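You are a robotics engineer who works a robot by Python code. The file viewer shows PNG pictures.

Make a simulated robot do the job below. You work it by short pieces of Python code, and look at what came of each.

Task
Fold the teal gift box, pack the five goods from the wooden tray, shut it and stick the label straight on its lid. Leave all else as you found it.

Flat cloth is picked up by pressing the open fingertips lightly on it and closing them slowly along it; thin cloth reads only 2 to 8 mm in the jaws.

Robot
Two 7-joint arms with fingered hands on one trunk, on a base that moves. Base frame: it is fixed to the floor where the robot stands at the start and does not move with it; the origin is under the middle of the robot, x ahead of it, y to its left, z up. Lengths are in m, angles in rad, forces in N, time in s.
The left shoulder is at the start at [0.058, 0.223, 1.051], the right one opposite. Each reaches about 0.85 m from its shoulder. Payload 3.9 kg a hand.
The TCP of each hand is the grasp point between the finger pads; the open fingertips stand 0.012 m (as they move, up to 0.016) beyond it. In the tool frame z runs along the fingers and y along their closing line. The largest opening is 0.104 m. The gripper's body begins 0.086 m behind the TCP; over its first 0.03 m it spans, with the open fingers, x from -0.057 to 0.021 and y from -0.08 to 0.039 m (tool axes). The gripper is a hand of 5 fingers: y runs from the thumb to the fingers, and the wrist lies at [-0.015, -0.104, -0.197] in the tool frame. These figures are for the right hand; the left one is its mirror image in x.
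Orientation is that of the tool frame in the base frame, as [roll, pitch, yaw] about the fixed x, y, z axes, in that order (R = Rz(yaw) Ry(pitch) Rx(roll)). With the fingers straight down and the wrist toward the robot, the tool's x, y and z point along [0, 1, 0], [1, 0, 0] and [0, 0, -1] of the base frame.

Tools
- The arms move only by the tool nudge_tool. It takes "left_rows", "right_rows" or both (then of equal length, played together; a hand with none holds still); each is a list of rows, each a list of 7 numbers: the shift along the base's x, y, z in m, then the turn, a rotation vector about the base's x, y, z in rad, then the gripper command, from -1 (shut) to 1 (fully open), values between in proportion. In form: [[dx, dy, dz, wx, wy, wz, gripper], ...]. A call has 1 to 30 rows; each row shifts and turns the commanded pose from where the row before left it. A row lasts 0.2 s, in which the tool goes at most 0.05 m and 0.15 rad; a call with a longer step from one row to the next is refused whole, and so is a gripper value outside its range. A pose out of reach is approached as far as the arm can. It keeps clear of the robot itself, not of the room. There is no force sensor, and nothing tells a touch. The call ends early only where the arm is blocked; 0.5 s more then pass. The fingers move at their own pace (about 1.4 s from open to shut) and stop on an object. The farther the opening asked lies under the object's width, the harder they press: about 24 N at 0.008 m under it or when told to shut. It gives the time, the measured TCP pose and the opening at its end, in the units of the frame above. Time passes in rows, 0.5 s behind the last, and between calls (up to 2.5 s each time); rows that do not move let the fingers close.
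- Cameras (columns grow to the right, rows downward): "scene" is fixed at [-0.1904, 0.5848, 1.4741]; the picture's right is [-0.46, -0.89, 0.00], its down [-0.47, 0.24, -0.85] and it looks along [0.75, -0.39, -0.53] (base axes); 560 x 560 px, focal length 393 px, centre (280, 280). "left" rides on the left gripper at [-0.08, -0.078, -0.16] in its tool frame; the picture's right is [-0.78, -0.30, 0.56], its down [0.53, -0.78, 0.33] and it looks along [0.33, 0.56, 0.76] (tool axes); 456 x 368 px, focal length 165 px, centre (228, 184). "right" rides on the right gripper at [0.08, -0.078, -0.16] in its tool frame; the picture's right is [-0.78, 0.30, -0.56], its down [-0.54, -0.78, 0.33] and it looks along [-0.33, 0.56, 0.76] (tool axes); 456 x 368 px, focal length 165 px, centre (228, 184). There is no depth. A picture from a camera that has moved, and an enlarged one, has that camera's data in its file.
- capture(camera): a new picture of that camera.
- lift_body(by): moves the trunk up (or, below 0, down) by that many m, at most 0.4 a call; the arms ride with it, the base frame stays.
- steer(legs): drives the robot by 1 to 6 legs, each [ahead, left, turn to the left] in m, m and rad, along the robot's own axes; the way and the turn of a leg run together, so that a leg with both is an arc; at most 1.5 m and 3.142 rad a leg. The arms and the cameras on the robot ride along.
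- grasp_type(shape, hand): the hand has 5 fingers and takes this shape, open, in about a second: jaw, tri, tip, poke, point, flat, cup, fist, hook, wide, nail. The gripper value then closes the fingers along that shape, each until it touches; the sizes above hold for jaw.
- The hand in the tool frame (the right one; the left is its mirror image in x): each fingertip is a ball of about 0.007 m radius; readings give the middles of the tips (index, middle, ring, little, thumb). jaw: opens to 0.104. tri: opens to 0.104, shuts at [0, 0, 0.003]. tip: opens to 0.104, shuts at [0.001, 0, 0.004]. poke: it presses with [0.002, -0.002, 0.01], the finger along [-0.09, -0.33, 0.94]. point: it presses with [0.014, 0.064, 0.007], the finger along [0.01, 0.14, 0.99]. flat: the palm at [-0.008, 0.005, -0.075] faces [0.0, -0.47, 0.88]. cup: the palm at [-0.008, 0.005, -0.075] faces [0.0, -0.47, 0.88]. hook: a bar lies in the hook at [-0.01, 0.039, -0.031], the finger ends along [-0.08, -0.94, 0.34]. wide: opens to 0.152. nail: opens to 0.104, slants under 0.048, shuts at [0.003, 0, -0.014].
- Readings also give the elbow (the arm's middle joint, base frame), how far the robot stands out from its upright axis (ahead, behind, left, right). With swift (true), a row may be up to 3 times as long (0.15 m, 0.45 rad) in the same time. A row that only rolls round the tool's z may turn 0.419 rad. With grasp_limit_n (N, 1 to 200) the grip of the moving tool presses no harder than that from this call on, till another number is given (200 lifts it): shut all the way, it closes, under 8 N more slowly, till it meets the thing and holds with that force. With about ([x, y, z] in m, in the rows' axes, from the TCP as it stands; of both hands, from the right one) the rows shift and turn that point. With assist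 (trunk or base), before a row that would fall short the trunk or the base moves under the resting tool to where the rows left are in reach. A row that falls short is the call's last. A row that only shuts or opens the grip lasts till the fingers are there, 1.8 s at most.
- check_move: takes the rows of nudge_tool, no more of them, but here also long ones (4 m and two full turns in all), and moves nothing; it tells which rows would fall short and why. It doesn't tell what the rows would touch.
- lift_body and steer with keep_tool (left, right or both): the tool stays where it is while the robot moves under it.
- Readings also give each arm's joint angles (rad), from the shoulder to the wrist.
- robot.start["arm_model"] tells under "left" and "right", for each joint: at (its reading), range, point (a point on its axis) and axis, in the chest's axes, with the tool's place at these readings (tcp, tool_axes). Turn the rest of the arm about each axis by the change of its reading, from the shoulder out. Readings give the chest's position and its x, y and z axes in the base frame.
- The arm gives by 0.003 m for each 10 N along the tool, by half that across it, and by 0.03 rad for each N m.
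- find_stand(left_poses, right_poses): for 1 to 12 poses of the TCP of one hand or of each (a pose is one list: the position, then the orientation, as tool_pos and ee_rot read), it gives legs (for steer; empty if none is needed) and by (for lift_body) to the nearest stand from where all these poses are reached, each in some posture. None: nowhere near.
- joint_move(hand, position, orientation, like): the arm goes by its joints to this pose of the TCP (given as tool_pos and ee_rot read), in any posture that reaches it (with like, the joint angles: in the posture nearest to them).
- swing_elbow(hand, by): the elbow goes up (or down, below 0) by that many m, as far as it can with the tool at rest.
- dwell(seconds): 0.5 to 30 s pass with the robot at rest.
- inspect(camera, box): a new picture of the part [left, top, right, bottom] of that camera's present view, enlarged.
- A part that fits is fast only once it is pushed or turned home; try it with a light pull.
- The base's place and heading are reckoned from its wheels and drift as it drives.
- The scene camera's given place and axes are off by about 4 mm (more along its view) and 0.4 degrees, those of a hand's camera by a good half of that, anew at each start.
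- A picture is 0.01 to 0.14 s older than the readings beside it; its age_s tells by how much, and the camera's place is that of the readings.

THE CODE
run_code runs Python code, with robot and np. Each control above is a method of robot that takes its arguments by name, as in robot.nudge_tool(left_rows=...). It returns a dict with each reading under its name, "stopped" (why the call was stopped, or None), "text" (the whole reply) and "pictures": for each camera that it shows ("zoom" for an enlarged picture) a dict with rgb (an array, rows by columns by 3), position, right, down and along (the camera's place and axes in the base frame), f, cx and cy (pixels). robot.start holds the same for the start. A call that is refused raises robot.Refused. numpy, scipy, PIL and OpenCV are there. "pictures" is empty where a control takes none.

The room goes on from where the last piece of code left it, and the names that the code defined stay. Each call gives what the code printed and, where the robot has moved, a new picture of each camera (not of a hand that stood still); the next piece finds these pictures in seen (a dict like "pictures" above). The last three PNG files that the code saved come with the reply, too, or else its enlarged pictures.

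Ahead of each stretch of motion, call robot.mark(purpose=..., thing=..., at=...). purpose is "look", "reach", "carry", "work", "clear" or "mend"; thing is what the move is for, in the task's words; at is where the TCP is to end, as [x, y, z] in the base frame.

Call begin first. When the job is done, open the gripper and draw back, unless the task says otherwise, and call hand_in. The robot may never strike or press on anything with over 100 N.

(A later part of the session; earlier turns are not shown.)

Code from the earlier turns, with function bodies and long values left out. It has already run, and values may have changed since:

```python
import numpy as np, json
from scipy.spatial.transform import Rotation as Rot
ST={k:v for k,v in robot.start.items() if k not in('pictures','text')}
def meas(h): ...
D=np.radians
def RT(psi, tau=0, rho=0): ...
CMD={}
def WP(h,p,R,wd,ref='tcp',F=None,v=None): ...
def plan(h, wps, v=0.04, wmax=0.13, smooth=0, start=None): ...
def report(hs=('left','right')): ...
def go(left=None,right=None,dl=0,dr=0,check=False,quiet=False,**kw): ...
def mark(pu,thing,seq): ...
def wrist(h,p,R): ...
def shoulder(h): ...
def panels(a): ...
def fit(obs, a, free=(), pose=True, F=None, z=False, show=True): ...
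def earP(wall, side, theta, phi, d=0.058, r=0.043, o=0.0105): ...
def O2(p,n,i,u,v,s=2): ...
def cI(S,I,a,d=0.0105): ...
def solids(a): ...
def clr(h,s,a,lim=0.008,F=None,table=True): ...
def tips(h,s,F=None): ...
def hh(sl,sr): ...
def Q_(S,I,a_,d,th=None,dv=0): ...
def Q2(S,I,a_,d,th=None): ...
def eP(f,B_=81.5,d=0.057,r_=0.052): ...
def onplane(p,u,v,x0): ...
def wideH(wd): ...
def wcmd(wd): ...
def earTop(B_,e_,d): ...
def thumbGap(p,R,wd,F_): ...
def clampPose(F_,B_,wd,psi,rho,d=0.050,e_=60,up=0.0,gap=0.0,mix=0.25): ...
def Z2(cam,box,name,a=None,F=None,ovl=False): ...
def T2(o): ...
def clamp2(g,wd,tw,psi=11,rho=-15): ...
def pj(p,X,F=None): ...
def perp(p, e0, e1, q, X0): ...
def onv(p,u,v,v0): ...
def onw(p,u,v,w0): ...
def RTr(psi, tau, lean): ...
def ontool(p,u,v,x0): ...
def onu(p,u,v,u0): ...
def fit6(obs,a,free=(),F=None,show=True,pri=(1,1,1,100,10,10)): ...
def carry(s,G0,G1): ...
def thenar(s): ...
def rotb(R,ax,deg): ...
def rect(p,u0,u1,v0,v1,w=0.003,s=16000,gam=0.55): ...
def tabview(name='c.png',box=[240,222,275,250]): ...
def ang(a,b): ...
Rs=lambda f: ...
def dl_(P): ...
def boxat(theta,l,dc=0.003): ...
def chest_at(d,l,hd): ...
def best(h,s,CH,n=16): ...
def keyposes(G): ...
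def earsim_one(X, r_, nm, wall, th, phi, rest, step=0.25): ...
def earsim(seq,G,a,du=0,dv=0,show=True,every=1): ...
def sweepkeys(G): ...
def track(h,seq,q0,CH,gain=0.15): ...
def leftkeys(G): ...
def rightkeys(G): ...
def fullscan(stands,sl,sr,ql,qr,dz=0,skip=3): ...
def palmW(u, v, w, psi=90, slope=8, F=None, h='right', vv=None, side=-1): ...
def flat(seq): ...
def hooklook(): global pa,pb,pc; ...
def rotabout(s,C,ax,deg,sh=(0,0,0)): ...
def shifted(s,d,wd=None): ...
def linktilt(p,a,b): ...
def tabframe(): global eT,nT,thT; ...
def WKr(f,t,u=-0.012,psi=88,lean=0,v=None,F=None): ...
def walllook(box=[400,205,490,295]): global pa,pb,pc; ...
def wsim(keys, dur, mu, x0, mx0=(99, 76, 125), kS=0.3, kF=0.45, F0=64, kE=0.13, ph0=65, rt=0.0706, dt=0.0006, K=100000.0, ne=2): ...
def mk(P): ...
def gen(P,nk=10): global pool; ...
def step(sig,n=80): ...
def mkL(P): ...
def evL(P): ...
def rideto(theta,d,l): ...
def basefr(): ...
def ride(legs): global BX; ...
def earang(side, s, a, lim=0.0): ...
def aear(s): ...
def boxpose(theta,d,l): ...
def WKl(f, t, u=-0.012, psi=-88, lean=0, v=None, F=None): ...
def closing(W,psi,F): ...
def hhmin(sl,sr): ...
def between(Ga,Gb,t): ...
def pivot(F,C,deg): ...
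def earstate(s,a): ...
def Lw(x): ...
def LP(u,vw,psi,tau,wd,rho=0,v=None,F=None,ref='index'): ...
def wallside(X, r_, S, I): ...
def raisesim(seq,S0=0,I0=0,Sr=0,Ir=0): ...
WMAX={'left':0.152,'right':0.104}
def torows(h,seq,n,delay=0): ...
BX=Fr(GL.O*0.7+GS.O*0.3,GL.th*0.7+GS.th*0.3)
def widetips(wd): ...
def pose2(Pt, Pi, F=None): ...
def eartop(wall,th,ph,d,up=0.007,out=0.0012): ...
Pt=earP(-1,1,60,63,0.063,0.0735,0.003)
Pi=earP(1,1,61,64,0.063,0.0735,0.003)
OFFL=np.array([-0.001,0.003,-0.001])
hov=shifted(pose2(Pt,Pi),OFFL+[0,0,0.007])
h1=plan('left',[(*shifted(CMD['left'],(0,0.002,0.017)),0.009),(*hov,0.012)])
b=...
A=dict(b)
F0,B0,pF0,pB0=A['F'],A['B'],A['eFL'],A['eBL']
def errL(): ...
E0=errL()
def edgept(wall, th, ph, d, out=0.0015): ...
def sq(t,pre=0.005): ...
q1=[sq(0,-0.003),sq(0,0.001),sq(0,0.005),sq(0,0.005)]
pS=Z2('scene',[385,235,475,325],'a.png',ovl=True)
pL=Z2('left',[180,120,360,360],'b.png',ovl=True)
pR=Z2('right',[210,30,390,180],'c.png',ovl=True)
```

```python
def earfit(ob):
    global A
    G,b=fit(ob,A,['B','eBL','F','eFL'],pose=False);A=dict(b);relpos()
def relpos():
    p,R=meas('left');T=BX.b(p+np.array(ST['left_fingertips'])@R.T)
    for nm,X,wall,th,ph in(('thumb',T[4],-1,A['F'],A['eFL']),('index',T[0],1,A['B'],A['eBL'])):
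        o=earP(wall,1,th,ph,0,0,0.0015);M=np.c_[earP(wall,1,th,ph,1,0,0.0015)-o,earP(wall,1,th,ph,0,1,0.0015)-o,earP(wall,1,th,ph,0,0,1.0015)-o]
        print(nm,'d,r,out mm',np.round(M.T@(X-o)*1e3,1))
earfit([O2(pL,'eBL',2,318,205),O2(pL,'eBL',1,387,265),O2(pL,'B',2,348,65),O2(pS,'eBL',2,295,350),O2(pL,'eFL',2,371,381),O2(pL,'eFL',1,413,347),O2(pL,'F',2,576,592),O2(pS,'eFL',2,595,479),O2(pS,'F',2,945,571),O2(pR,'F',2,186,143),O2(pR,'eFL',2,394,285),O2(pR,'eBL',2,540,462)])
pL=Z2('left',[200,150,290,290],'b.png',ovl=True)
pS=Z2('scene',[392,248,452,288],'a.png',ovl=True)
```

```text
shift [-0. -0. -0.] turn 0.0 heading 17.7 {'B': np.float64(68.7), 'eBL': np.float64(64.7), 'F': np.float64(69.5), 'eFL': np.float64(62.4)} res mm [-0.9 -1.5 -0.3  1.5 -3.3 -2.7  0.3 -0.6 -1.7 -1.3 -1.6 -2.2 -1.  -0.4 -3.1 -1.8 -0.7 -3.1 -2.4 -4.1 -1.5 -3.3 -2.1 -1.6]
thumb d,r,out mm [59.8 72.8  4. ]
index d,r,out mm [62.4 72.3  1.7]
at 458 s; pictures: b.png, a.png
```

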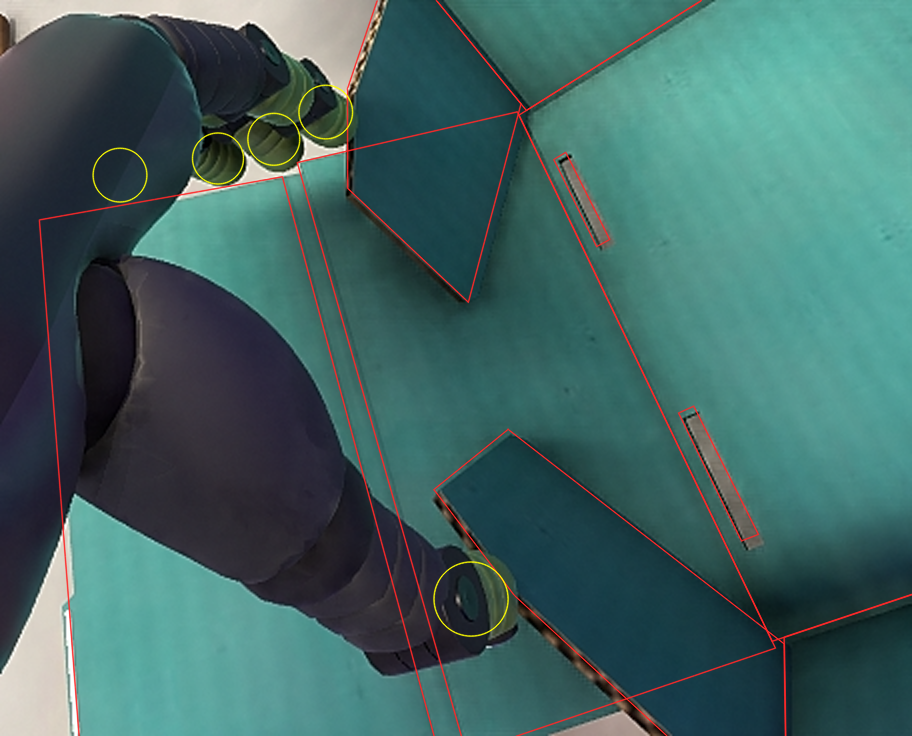

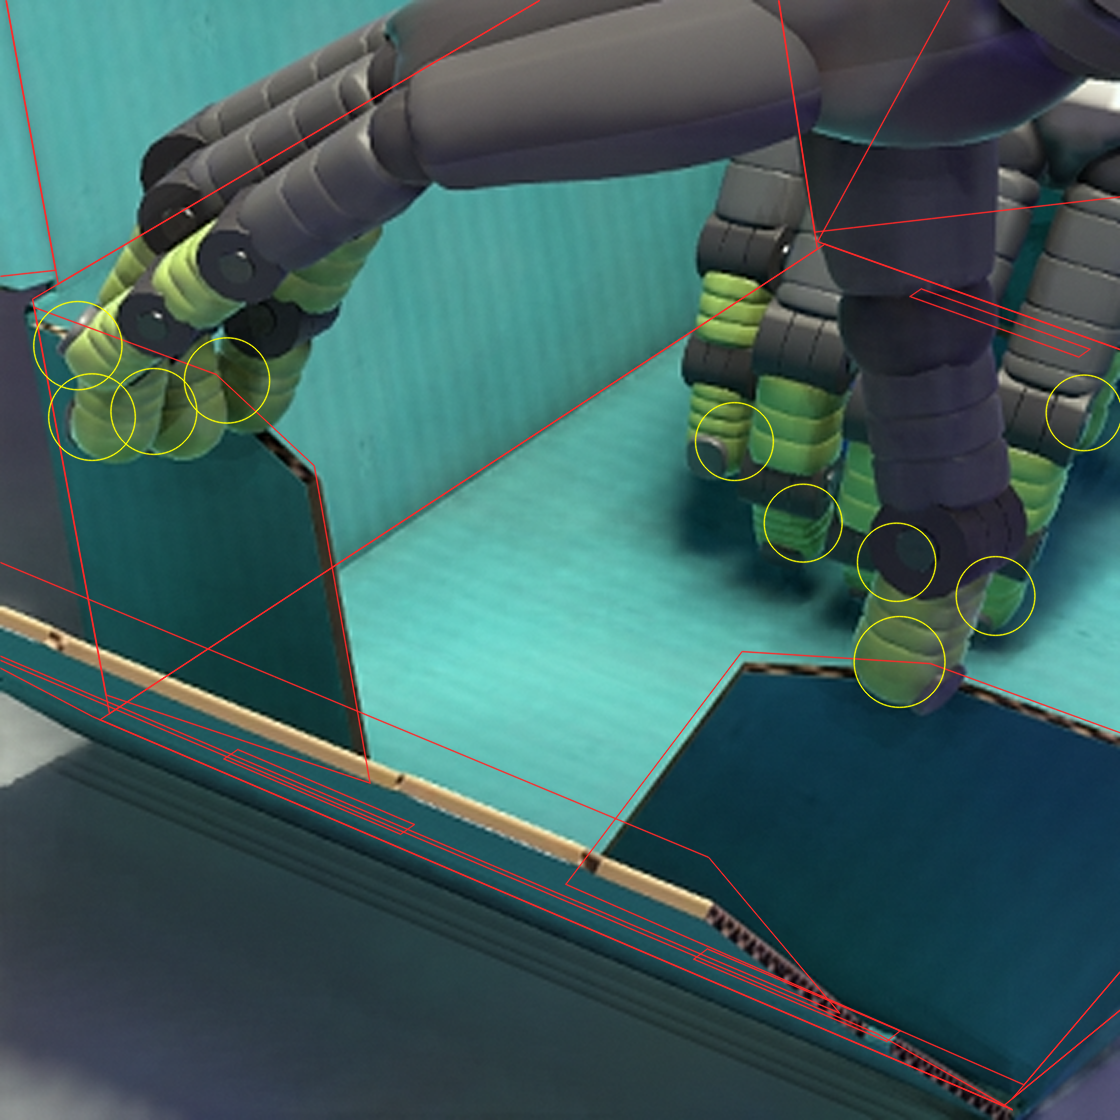

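```python
F1,B1,pF1,pB1=A['F'],A['B'],A['eFL'],A['eBL']
def outline(d): return 0.078 if d<0.054 else (0.071+np.sqrt(max(0.007**2-(d-0.054)**2,0)) if d<0.0571 else 0.0773-(d-0.0571)*0.5)
def sq(t,end=89.5,pe=86):
    dt=0.0598-0.007*t;di=0.0624-0.0075*t;k=t**0.8
    s=pose2(earP(-1,1,F1+(end-F1)*t,pF1+(pe-pF1)*k,dt,outline(dt)-0.0028,0.0015+0.0035),earP(1,1,B1+(end-B1)*t,pB1+(pe-pB1)*k,di,outline(di)-0.0024,0.0015+0.002))
    return shifted(s,-E0+[-0.002*(1-t),-0.0005,-0.0025-0.002*t],s[2]+0.011-0.004*t)
print(np.round(BX.b(CMD['left'][0]),4),CMD['left'][2],[(round(sq(t)[2],3),np.round(BX.b(sq(t)[0]),4),np.round(np.degrees(Rot.from_matrix(sq(t)[1]@CMD['left'][1].T).as_rotvec()),1)) for t in(0,.5,1)])
q2=[sq(t) for t in(0.12,0.26,0.4,0.55,0.55)]
go(left=q2,quiet=True);report(('left',));print(errL()-E0)
A.update(F=80.5,B=80,eFL=77,eBL=78)
pS=Z2('scene',[385,235,475,325],'a.png',ovl=True)
pL=Z2('left',[180,120,360,360],'b.png',ovl=True)
pR=Z2('right',[210,30,390,180],'c.png',ovl=True)
```

```text
[-0.0056  0.163   0.0884] 0.12025758915096812 [(np.float64(0.117), array([-0.0039,  0.1631,  0.0891]), array([ 0.3, -1. ,  0.1])), (np.float64(0.081), array([-0.0026,  0.1498,  0.0863]), array([ 0.2, -0.8,  1.3])), (np.float64(0.054), array([-0.0016,  0.1402,  0.0778]), array([ 0.4, -1.3,  3.2]))]
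left tcp [-0.0015  0.1451  0.09  ] err mm [ 1.  -3.6  4.4] rot deg [-0.1 -0.5  0.4] w 0.0628 elbow [-0.344  0.328  0.202] q [1.529, 0.513, -1.152, 1.553, 0.922, -1.382, 0.75]
    idx [0.0335 0.1429 0.0864] mid [0.0423 0.1589 0.0872] thumb [-0.0313  0.1434  0.0857]
t 459.5 chest [0.0701, -0.7039, 1.0579]
[0.00004942 0.00052985 0.00482644]
at 461 s; pictures: scene, left, a.png, b.png, c.png
```

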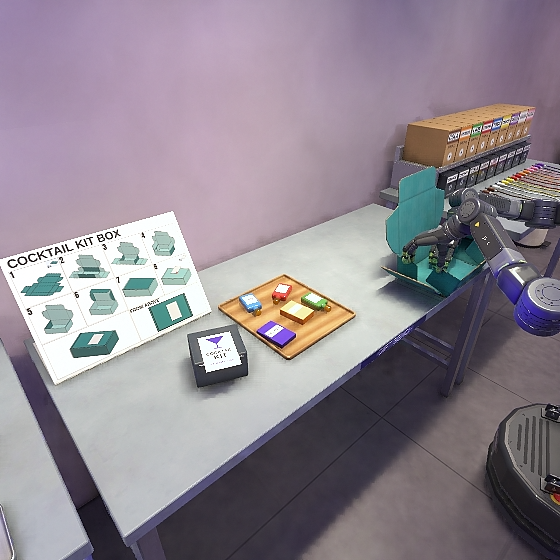

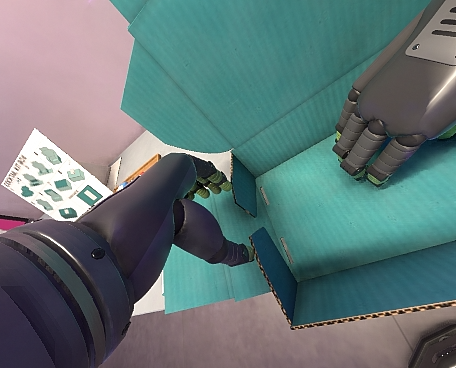

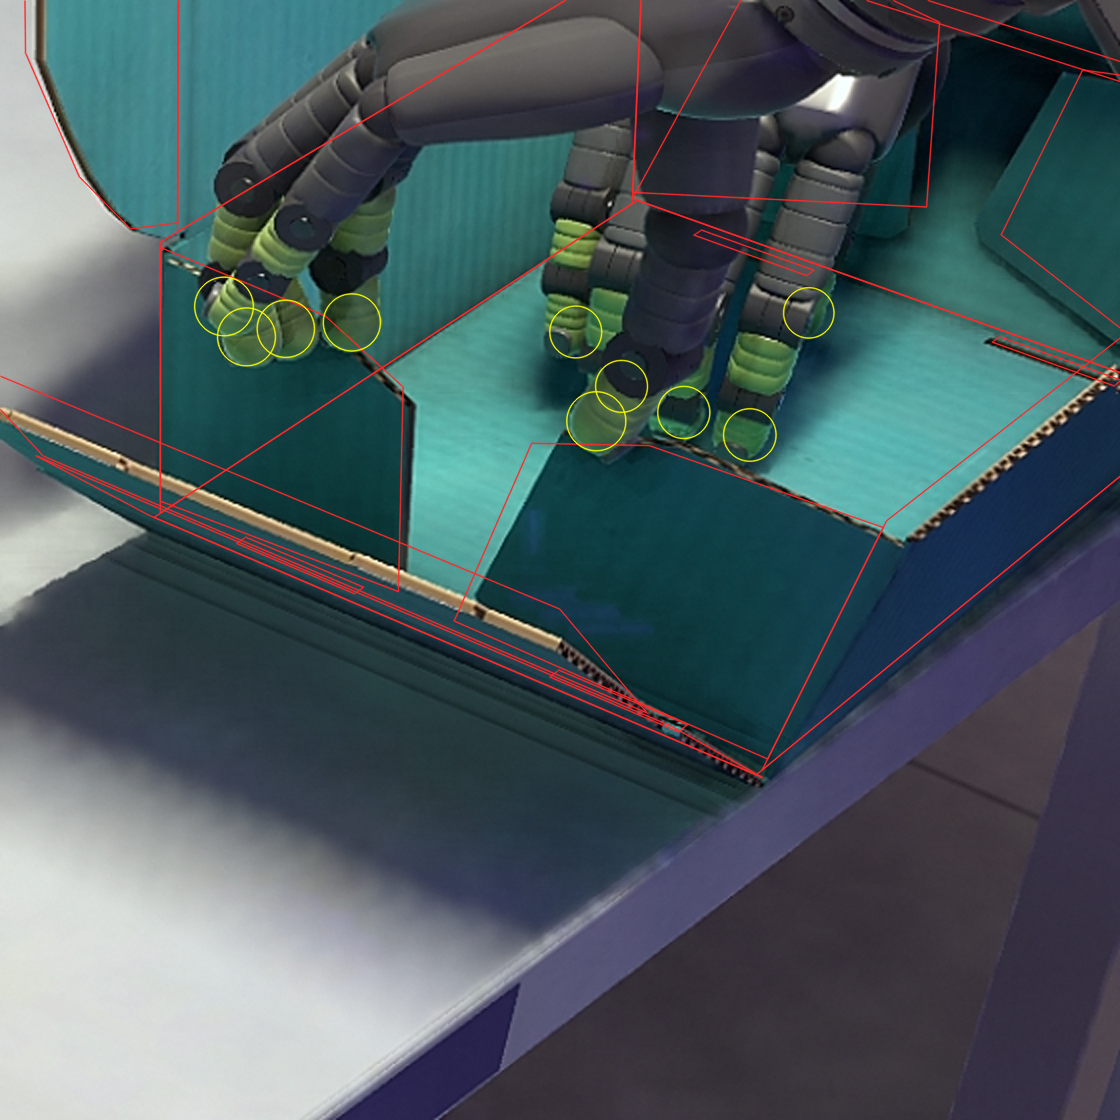

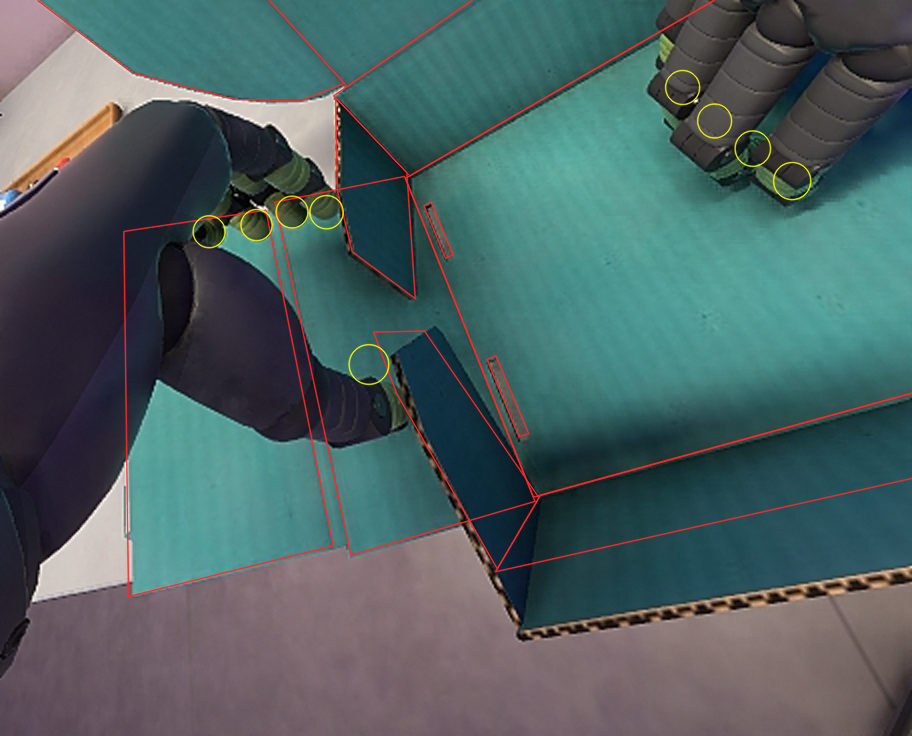

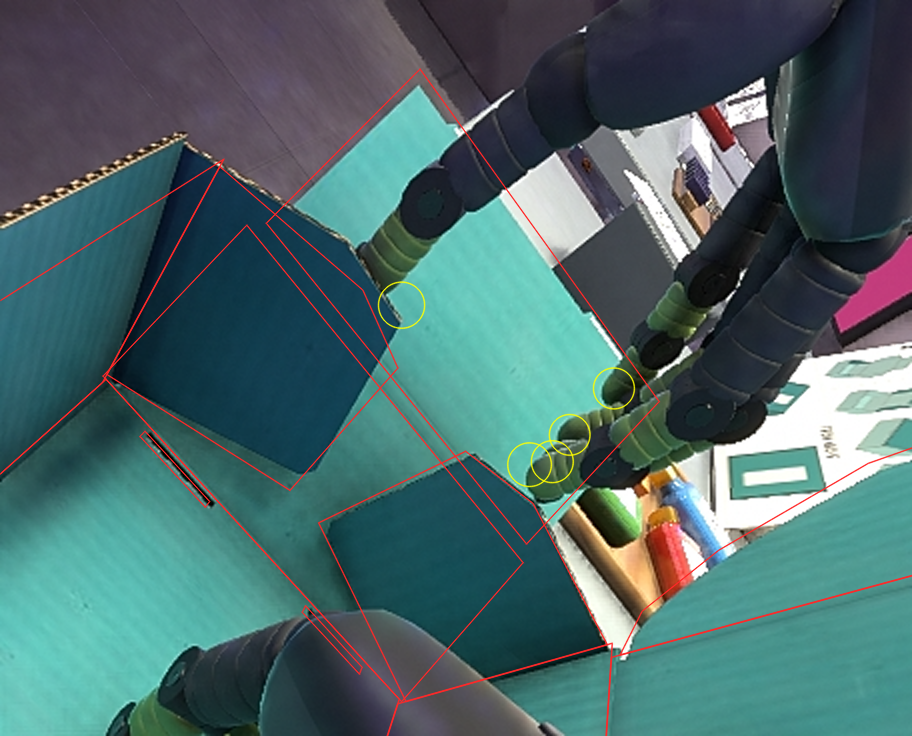

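```python
pS=Z2('scene',[440,215,520,295],'a.png',ovl=True)
pR=Z2('right',[0,120,400,368],'c.png',ovl=True)
def RP(P,psi,tau,wd,ref='index',rho=0,v=None,F=None): return WP('right',P,RT(psi,tau,rho),wd,ref,F=F,v=v)
wp=[RP([0.003,-0.046,0.06],100,1,0.06,'tcp'),RP([-0.01,-0.05,0.125],75,3,0.07,'tcp'),RP([-0.05,-0.085,0.155],30,8,0.09,'tcp'),RP([-0.026,-0.134,0.145],-10,17,0.104)]
r1=plan('right',wp,v=0.045,wmax=0.145,smooth=1)
Ar=dict(A,F=62,SR=50,IR=97)
for s in r1: print(np.round(BX.b(s[0]),3),clr('right',s,Ar,0.012),hhmin(CMD['left'],s)[0])
print(tips('right',r1[-1]))
r=go(right=r1,check=True)
```

```text
[ 0.002 -0.046  0.045] {} 0.124
[-0.    -0.047  0.074] {} 0.116
[-0.004 -0.048  0.097] {} 0.104
[-0.009 -0.05   0.115] {} 0.096
[-0.015 -0.055  0.127] {} 0.094
[-0.022 -0.06   0.134] {} 0.095
[-0.029 -0.067  0.139] {} 0.098
[-0.036 -0.073  0.145] {} 0.101
[-0.043 -0.079  0.15 ] {} 0.105
[-0.05  -0.086  0.152] {} 0.112
[-0.057 -0.094  0.15 ] {} 0.119
[-0.064 -0.103  0.145] {} 0.128
[-0.07  -0.112  0.141] {} 0.123
[-0.077 -0.121  0.136] {} 0.118
[-0.083 -0.13   0.131] {} 0.111
{'thumb': array([-0.138, -0.12 ,  0.111]), 'index': array([-0.026, -0.134,  0.145]), 'middle': array([-0.028, -0.151,  0.145]), 'ring': array([-0.031, -0.168,  0.149])}
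15 rows: every row is in reach
right fingertips at the last pose, as now bent (base frame): [[0.57, -0.564, 0.941], [0.573, -0.581, 0.941], [0.575, -0.597, 0.944], [0.575, -0.613, 0.957], [0.5, -0.579, 0.92]]
at 461 s; pictures: scene, a.png, c.png
```

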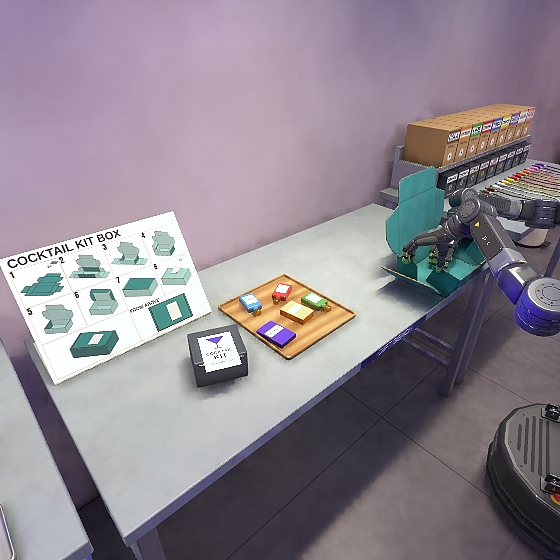

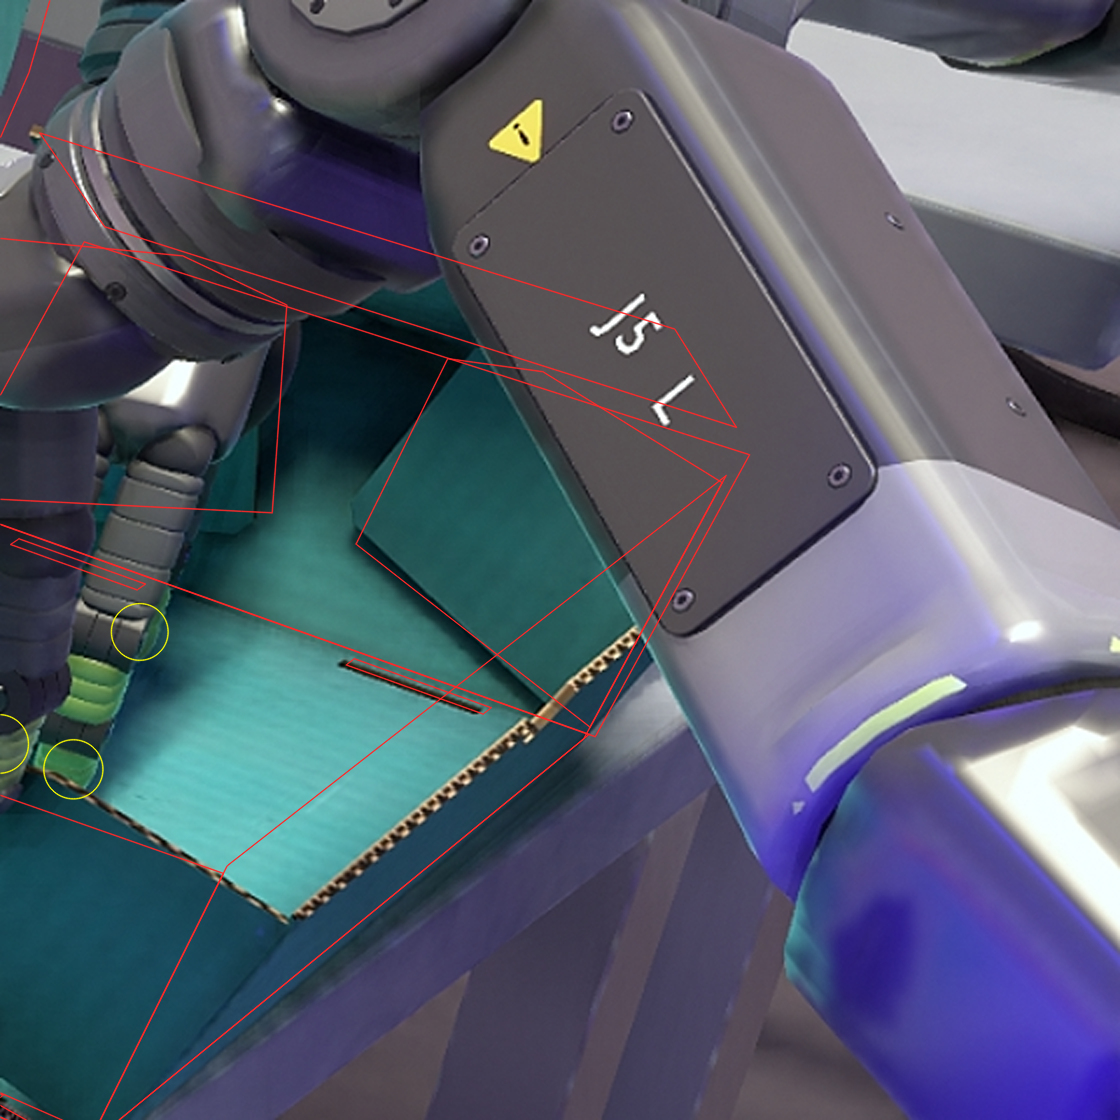

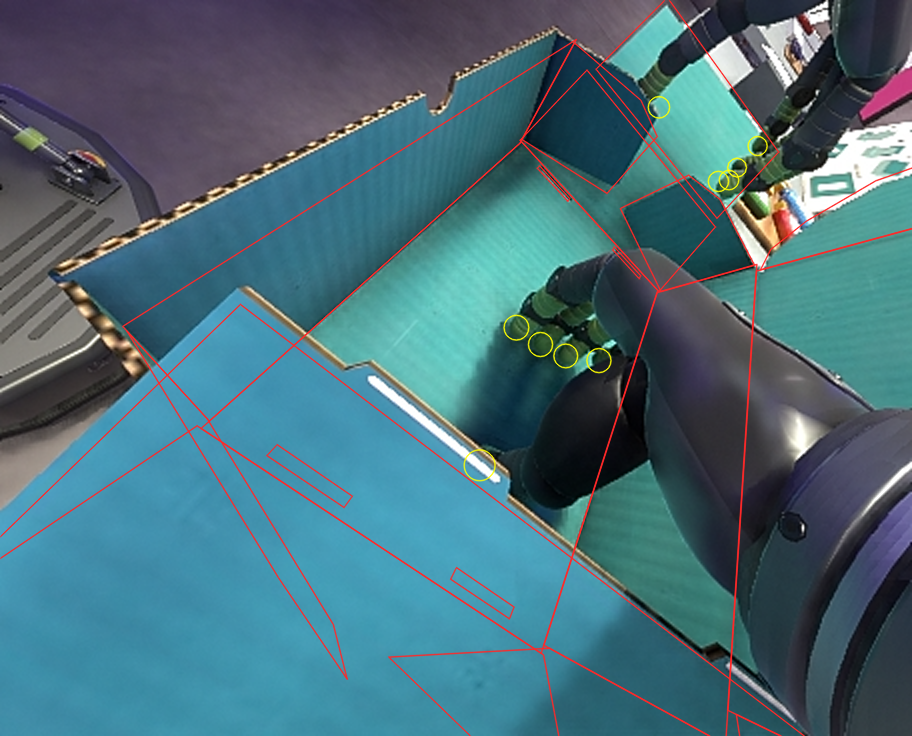

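```python
r1b=r1+[RP([-0.026,-0.135,0.128],-10,18,0.104)[:3]]*2
mark('reach','teal gift box: right inner wall and front wall',r1b)
go(right=r1b)
A.update(F=70,IR=96,eFR=68,eBR=72,eFL=85)
pS=Z2('scene',[385,215,515,345],'a.png',ovl=True)
pL=Z2('left',[180,40,456,360],'b.png',ovl=True)
pR=Z2('right',[60,60,320,330],'c.png',ovl=True)
```

```text
left tcp [-0.0002  0.1448  0.088 ] err mm [ 2.3 -3.9  2.4] rot deg [-0.2 -0.4  0.4] w 0.0769 elbow [-0.343  0.323  0.199] q [1.525, 0.513, -1.155, 1.552, 0.922, -1.381, 0.749]
    idx [0.0434 0.142  0.0839] mid [0.0447 0.1592 0.0845] thumb [-0.0439  0.1417  0.0845]
right tcp [-0.0829 -0.1335  0.1172] err mm [ 0.  -2.5  3.9] rot deg [-0.1  0.   0.1] w 0.0981 elbow [-0.156 -0.412  0.282] q [1.847, 0.604, -1.609, 2.279, 0.784, -1.977, 1.934]
    idx [-0.0279 -0.1369  0.1318] mid [-0.0278 -0.1542  0.1316] thumb [-0.1383 -0.1244  0.0969]
t 464.4 chest [0.0701, -0.7035, 1.0595]
at 464 s; pictures: scene, right, left, a.png, b.png, c.png
```

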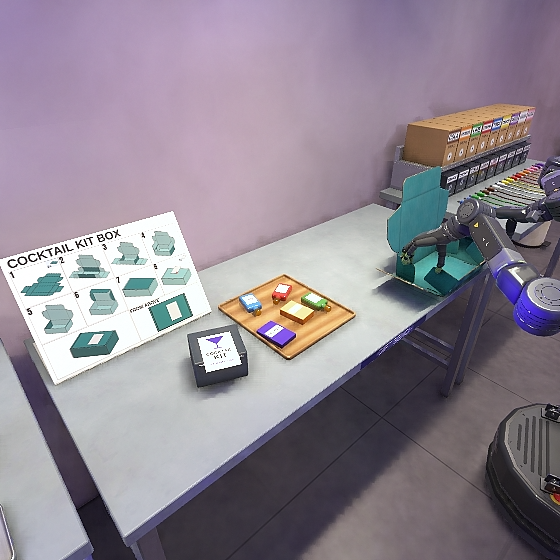

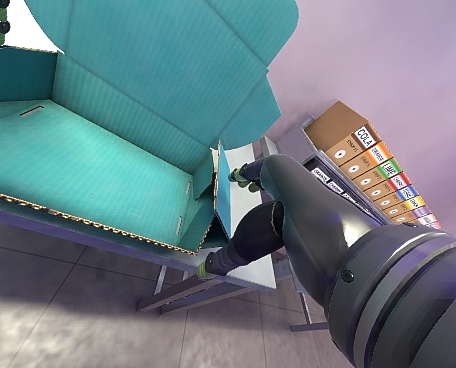

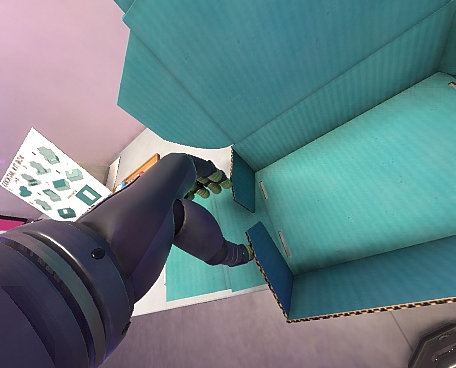

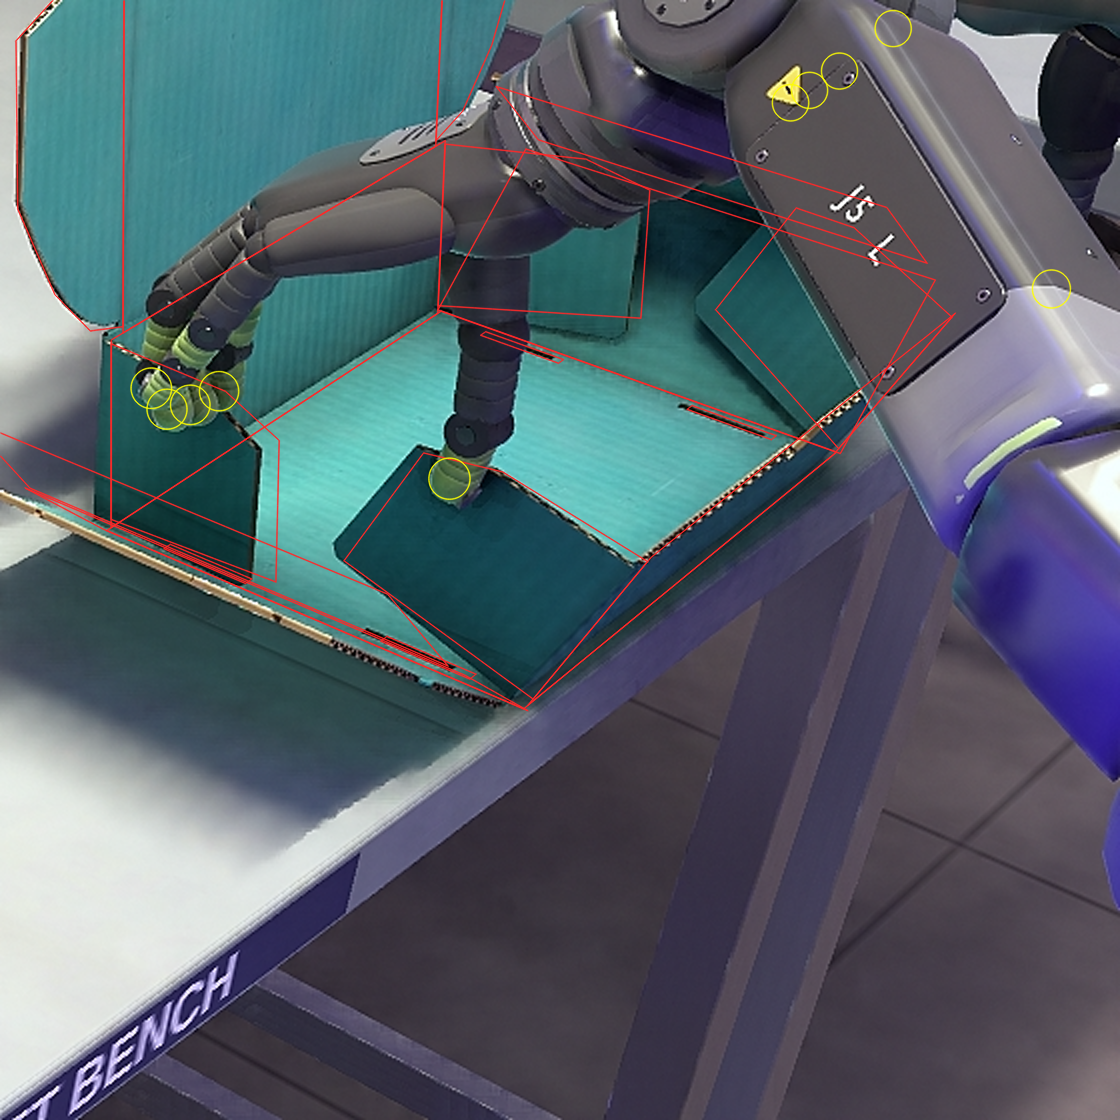

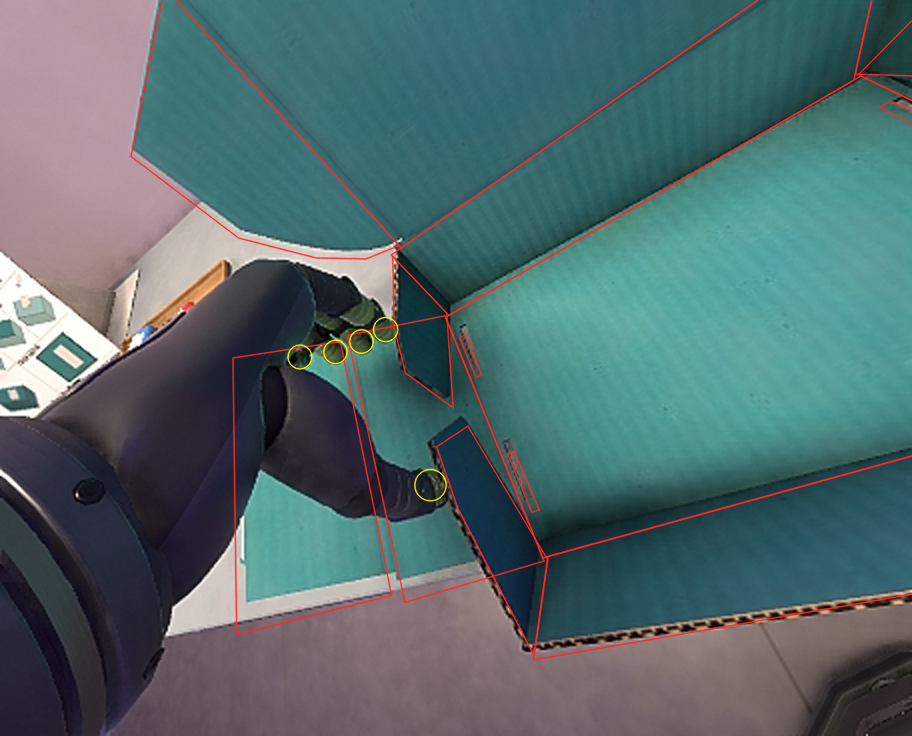

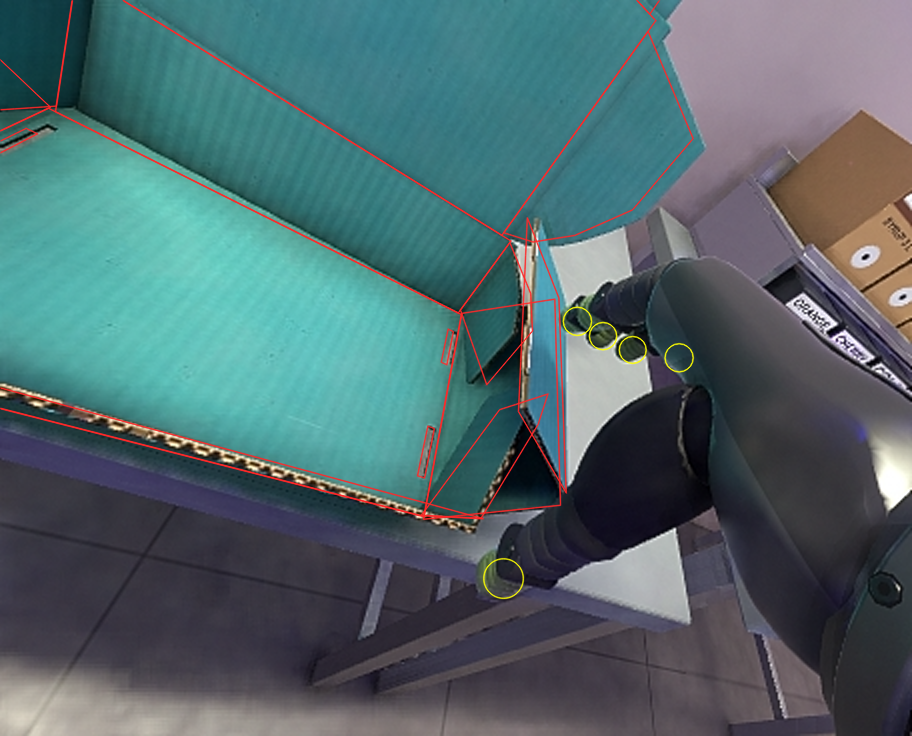

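```python
oS=[O2(pS,'slotR0','c',722,421),O2(pS,'slotL0','c',408,650),O2(pS,'F',2,641,563),O2(pS,'B',2,103,341),O2(pS,'eBL',2,261,447),O2(pS,'eFL',2,421,446),O2(pS,'eFL',1,336,548),O2(pS,'base',2,95,514),O2(pS,'IL',1,331,641),O2(pS,'eFR',1,697,303),O2(pS,'eBR',1,628,335)]
oR=[O2(pR,'base',2,77,107),O2(pR,'base',3,463,313),O2(pR,'F',3,476,525),O2(pR,'IR',1,523,405),O2(pR,'IR',2,539,220),O2(pR,'SR',1,564,497),O2(pR,'B',3,513,240),O2(pR,'eBR',1,469,381),O2(pR,'eBR',2,519,340),O2(pR,'slotR0','c',428,452)]
oL=[O2(pL,'base',2,451,304),O2(pL,'base',1,540,541),O2(pL,'F',2,529,646),O2(pL,'B',2,397,252),O2(pL,'base',3,861,78),O2(pL,'IL',1,247,600),O2(pL,'SL',1,398,579)]
G,b=fit(oS+oR+oL,A,['B','F','eBL','eFL','SL','IL','SR','IR','eFR','eBR']);BX=G;A=dict(b);report();relpos()
print(np.round(BX.b(shoulder('right')),3),np.round(panels(A)['IR'],3).tolist(),np.round(panels(A)['eFR'][2:4],3).tolist(),np.round(panels(A)['eBR'][2:4],3).tolist())
```

```text
shift [ 0.0057 -0.002  -0.    ] turn -1.2 heading 16.5 {'B': np.float64(84.2), 'F': np.float64(65.4), 'eBL': np.float64(75.0), 'eFL': np.float64(82.7), 'SL': np.float64(35.2), 'IL': np.float64(-7.9), 'SR': np.float64(47.7), 'IR': np.float64(94.4), 'eFR': np.float64(78.6), 'eBR': np.float64(80.1)} res mm [ 1.  -1.1 -0.2 -1.2 -0.2 -0.9  2.8 -3.4  0.3  0.9 -0.8 -1.  -2.1 -1.9 -1.   1.7 -1.6 -1.  -0.3 -1.1  0.8  0.6 -5.2 -0.1  2.   0.6  0.9  0.4  1.6
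  0.2 -1.8 -1.2 -1.9  2.9  1.7  3.3  1.8  2.4 -1.4 -3.5  0.2 -3.3 -4.1  1.7 -2.3 -0.4  0.5  0.8 -1.9 -2.8  1.6 -5.2  1.   2.1  1.2  0.4]
left tcp [-0.009   0.1466  0.088 ] err mm [ 2.4 -3.9  2.4] rot deg [-0.2 -0.4  0.4] w 0.0769 elbow [-0.355  0.318  0.199] q [1.525, 0.513, -1.155, 1.552, 0.922, -1.381, 0.749]
    idx [0.0347 0.1447 0.0839] mid [0.0356 0.162  0.0845] thumb [-0.0526  0.1426  0.0845]
right tcp [-0.0858 -0.1334  0.1172] err mm [ 0.1 -2.5  3.9] rot deg [-0.1  0.   0.1] w 0.0981 elbow [-0.153 -0.413  0.282] q [1.847, 0.604, -1.609, 2.279, 0.784, -1.977, 1.934]
    idx [-0.0307 -0.1356  0.1318] mid [-0.0303 -0.1529  0.1316] thumb [-0.1414 -0.1254  0.0969]
t 464.4 chest [0.0701, -0.7035, 1.0595]
thumb d,r,out mm [63.1 61.5  7.1]
index d,r,out mm [59.1 75.7  2. ]
[-0.469 -0.325  0.253] [[-0.08, -0.181, 0.066], [-0.078, -0.121, 0.113], [0.078, -0.121, 0.113], [0.08, -0.181, 0.066]] [[-0.038, -0.142, 0.089], [-0.064, -0.137, 0.09]] [[0.012, -0.139, 0.069], [0.037, -0.135, 0.079]]
at 464 s; pictures: none, as the robot has not moved
```

```python
def tipsJ(h,wd):
    s=1 if h=='right' else -1;z=0.0035-0.0165*(max(wd-0.085,0)/0.067)**2
    return np.array([0,-(wd/2+0.0075),z-0.001]),np.array([0.006*s,wd/2+0.006,z])
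def poseTI(h,Pt,Pi,zdir=(0,0,-1.),F=None,v=None):
    F=F or BX;Pt=np.array(Pt,float);Pi=np.array(Pi,float);L=np.linalg.norm(Pi-Pt);wd=L
    for k in range(8):
        t,i=tipsJ(h,wd);wd+=L-np.linalg.norm(i-t)
    wd=min(wd,WMAX[h]);t,i=tipsJ(h,wd)
    def fr(a,z):
        a=a/np.linalg.norm(a);b=np.cross(z,a);b/=np.linalg.norm(b);return np.c_[a,b,np.cross(a,b)]
    R=fr(Pi-Pt,np.array(zdir,float))@fr(i-t,np.array([0,0,1.])).T
    return (F.w(Pi-R@i),F.R@R,wd,v)
def onF(th,r,v,o=0.0105): t=D(th);return np.array([-0.083-r*np.cos(t)-o*np.sin(t),v,0.003+r*np.sin(t)-o*np.cos(t)])
def eartopR(th,ph): return earP(-1,-1,th,ph,0.054,0.071,0.0015)
def Itouch(S,P):
    for I in np.arange(80,150,0.25):
        a=cI(S,I,0,0);b=cI(S,I,0.07,0);e=(b-a)/0.07
        if (P[1:]-a)@[-e[1],e[0]]>0: return I
ZD=(0,np.sin(D(15)),-np.cos(D(15)));UI=-0.012;AI=0.056
KEY=[]
for th,S,ph,pre in((66,48,78,0.002),(74,49,81,0.0025),(82,51,85,0.004),(90,53,88,0.007)):
    I=Itouch(S,eartopR(th,ph));f=cI(S,I,AI);KEY.append((onF(th,0.058,-0.108),np.array([UI,f[0],f[1]-pre])));print(th,I,S+I,np.round(KEY[-1],4).tolist())
f=cI(47.7,94.4,AI,0.014)
wp=[poseTI('right',[-0.135,-0.112,0.075],[-0.024,-0.138,0.122],ZD,v=0.012),poseTI('right',onF(62,0.058,-0.108),[UI-0.003,*f],ZD,v=0.012)]+[poseTI('right',t,i,ZD,v=0.006) for t,i in KEY]
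p1=plan('right',wp)
for s in p1: print(tips('right',s)['thumb'],tips('right',s)['index'],tips('right',s)['middle'],round(s[2],3),round(np.linalg.norm(wrist('right',s[0],s[1])-shoulder('right')),3))
r=go(right=p1,check=True)
```

```text
66 103.25 151.25 [[-0.1162, -0.108, 0.0517], [-0.012, -0.1358, 0.1007]]
74 107.5 156.5 [[-0.1091, -0.108, 0.0559], [-0.012, -0.1314, 0.0968]]
82 114.0 165.0 [[-0.1015, -0.108, 0.059], [-0.012, -0.1245, 0.0896]]
90 122.5 175.5 [[-0.0935, -0.108, 0.061], [-0.012, -0.1182, 0.0782]]
[-0.136 -0.119  0.085] [-0.026 -0.135  0.125] [-0.028 -0.152  0.123] 0.104 0.289
[-0.132 -0.115  0.079] [-0.024 -0.137  0.122] [-0.026 -0.153  0.118] 0.104 0.278
[-0.124 -0.112  0.069] [-0.02  -0.14   0.118] [-0.023 -0.156  0.113] 0.104 0.278
[-0.115 -0.111  0.058] [-0.016 -0.144  0.113] [-0.019 -0.16   0.108] 0.104 0.286
[-0.113 -0.11   0.052] [-0.013 -0.142  0.107] [-0.016 -0.158  0.102] 0.104 0.29
[-0.115 -0.108  0.051] [-0.011 -0.136  0.1  ] [-0.013 -0.152  0.095] 0.104 0.29
[-0.107 -0.108  0.057] [-0.011 -0.13   0.095] [-0.014 -0.146  0.09 ] 0.091 0.295
[-0.1   -0.108  0.06 ] [-0.011 -0.123  0.087] [-0.013 -0.139  0.082] 0.08 0.303
[-0.094 -0.108  0.061] [-0.012 -0.118  0.078] [-0.013 -0.134  0.073] 0.07 0.315
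9 rows: every row is in reach
right fingertips at the last pose, as now bent (base frame): [[0.618, -0.541, 0.885], [0.623, -0.557, 0.88], [0.625, -0.574, 0.879], [0.621, -0.594, 0.892], [0.504, -0.558, 0.861]]
at 464 s; pictures: scene
```

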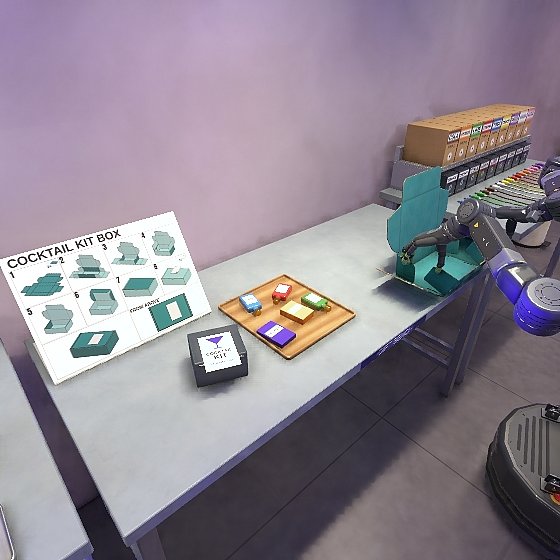

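```python
def errH(h):
    p,R=meas(h);return BX.R.T@(p-CMD[h][0])
ER=errH('right');UI=-0.019
def ZDf(l): return (0,np.sin(D(l)),-np.cos(D(l)))
def key(th,S,ph,pre,lean,v=0.005):
    I=Itouch(S,eartopR(th,ph));f=cI(S,I,AI);s=poseTI('right',onF(th,0.058,-0.108),[UI,f[0],f[1]-pre],ZDf(lean));return (*shifted(s,-ER),v)
wp=[(*shifted(poseTI('right',[-0.135,-0.112,0.075],[-0.026,-0.138,0.122],ZDf(15)),-ER),0.012),(*shifted(poseTI('right',onF(62,0.058,-0.108),[UI-0.003,*f],ZDf(15)),-ER),0.012),key(65,48,78,0.002,15,0.008),key(74,49,81,0.0025,14),key(82,51,85,0.004,10)]
p1=plan('right',wp);p1.append(p1[-1])
r=go(right=p1,check=True)
if 'every row' in r['text']:
    mark('work','teal gift box: hold the front and back walls upright',p1);go(right=p1);print(errH('right')-ER)
    A.update(F=82,SR=51,IR=114,eFR=85)
    pS=Z2('scene',[385,215,515,345],'a.png',ovl=True)
    pL=Z2('left',[180,40,456,360],'b.png',ovl=True)
    pR=Z2('right',[60,60,320,330],'c.png',ovl=True)
```

```text
8 rows: every row is in reach
right fingertips at the last pose, as now bent (base frame): [[0.609, -0.548, 0.893], [0.613, -0.564, 0.89], [0.614, -0.582, 0.891], [0.606, -0.601, 0.904], [0.499, -0.556, 0.854]]
left tcp [-0.0091  0.146   0.0873] err mm [ 2.2 -4.4  1.7] rot deg [-0.3 -0.   0.4] w 0.0779 elbow [-0.356  0.322  0.197] q [1.527, 0.511, -1.155, 1.55, 0.923, -1.384, 0.749]
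    idx [0.0361 0.1441 0.0822] mid [0.0354 0.1614 0.0835] thumb [-0.054   0.1415  0.084 ]
right tcp [-0.0605 -0.1198  0.0766] err mm [ 0.9 -2.6  3.8] rot deg [-0.1 -0.4 -0.3] w 0.0944 elbow [-0.153 -0.41   0.301] q [1.936, 0.593, -1.897, 2.255, 0.649, -1.773, 2.264]
    idx [-0.009  -0.1278  0.0929] mid [-0.0132 -0.1435  0.0895] thumb [-0.0981 -0.108   0.0576]
t 466.6 chest [0.0717, -0.7032, 1.0584]
[ 0.00079817 -0.00013994 -0.00010143]
at 467 s; pictures: scene, right, a.png, b.png, c.png
```

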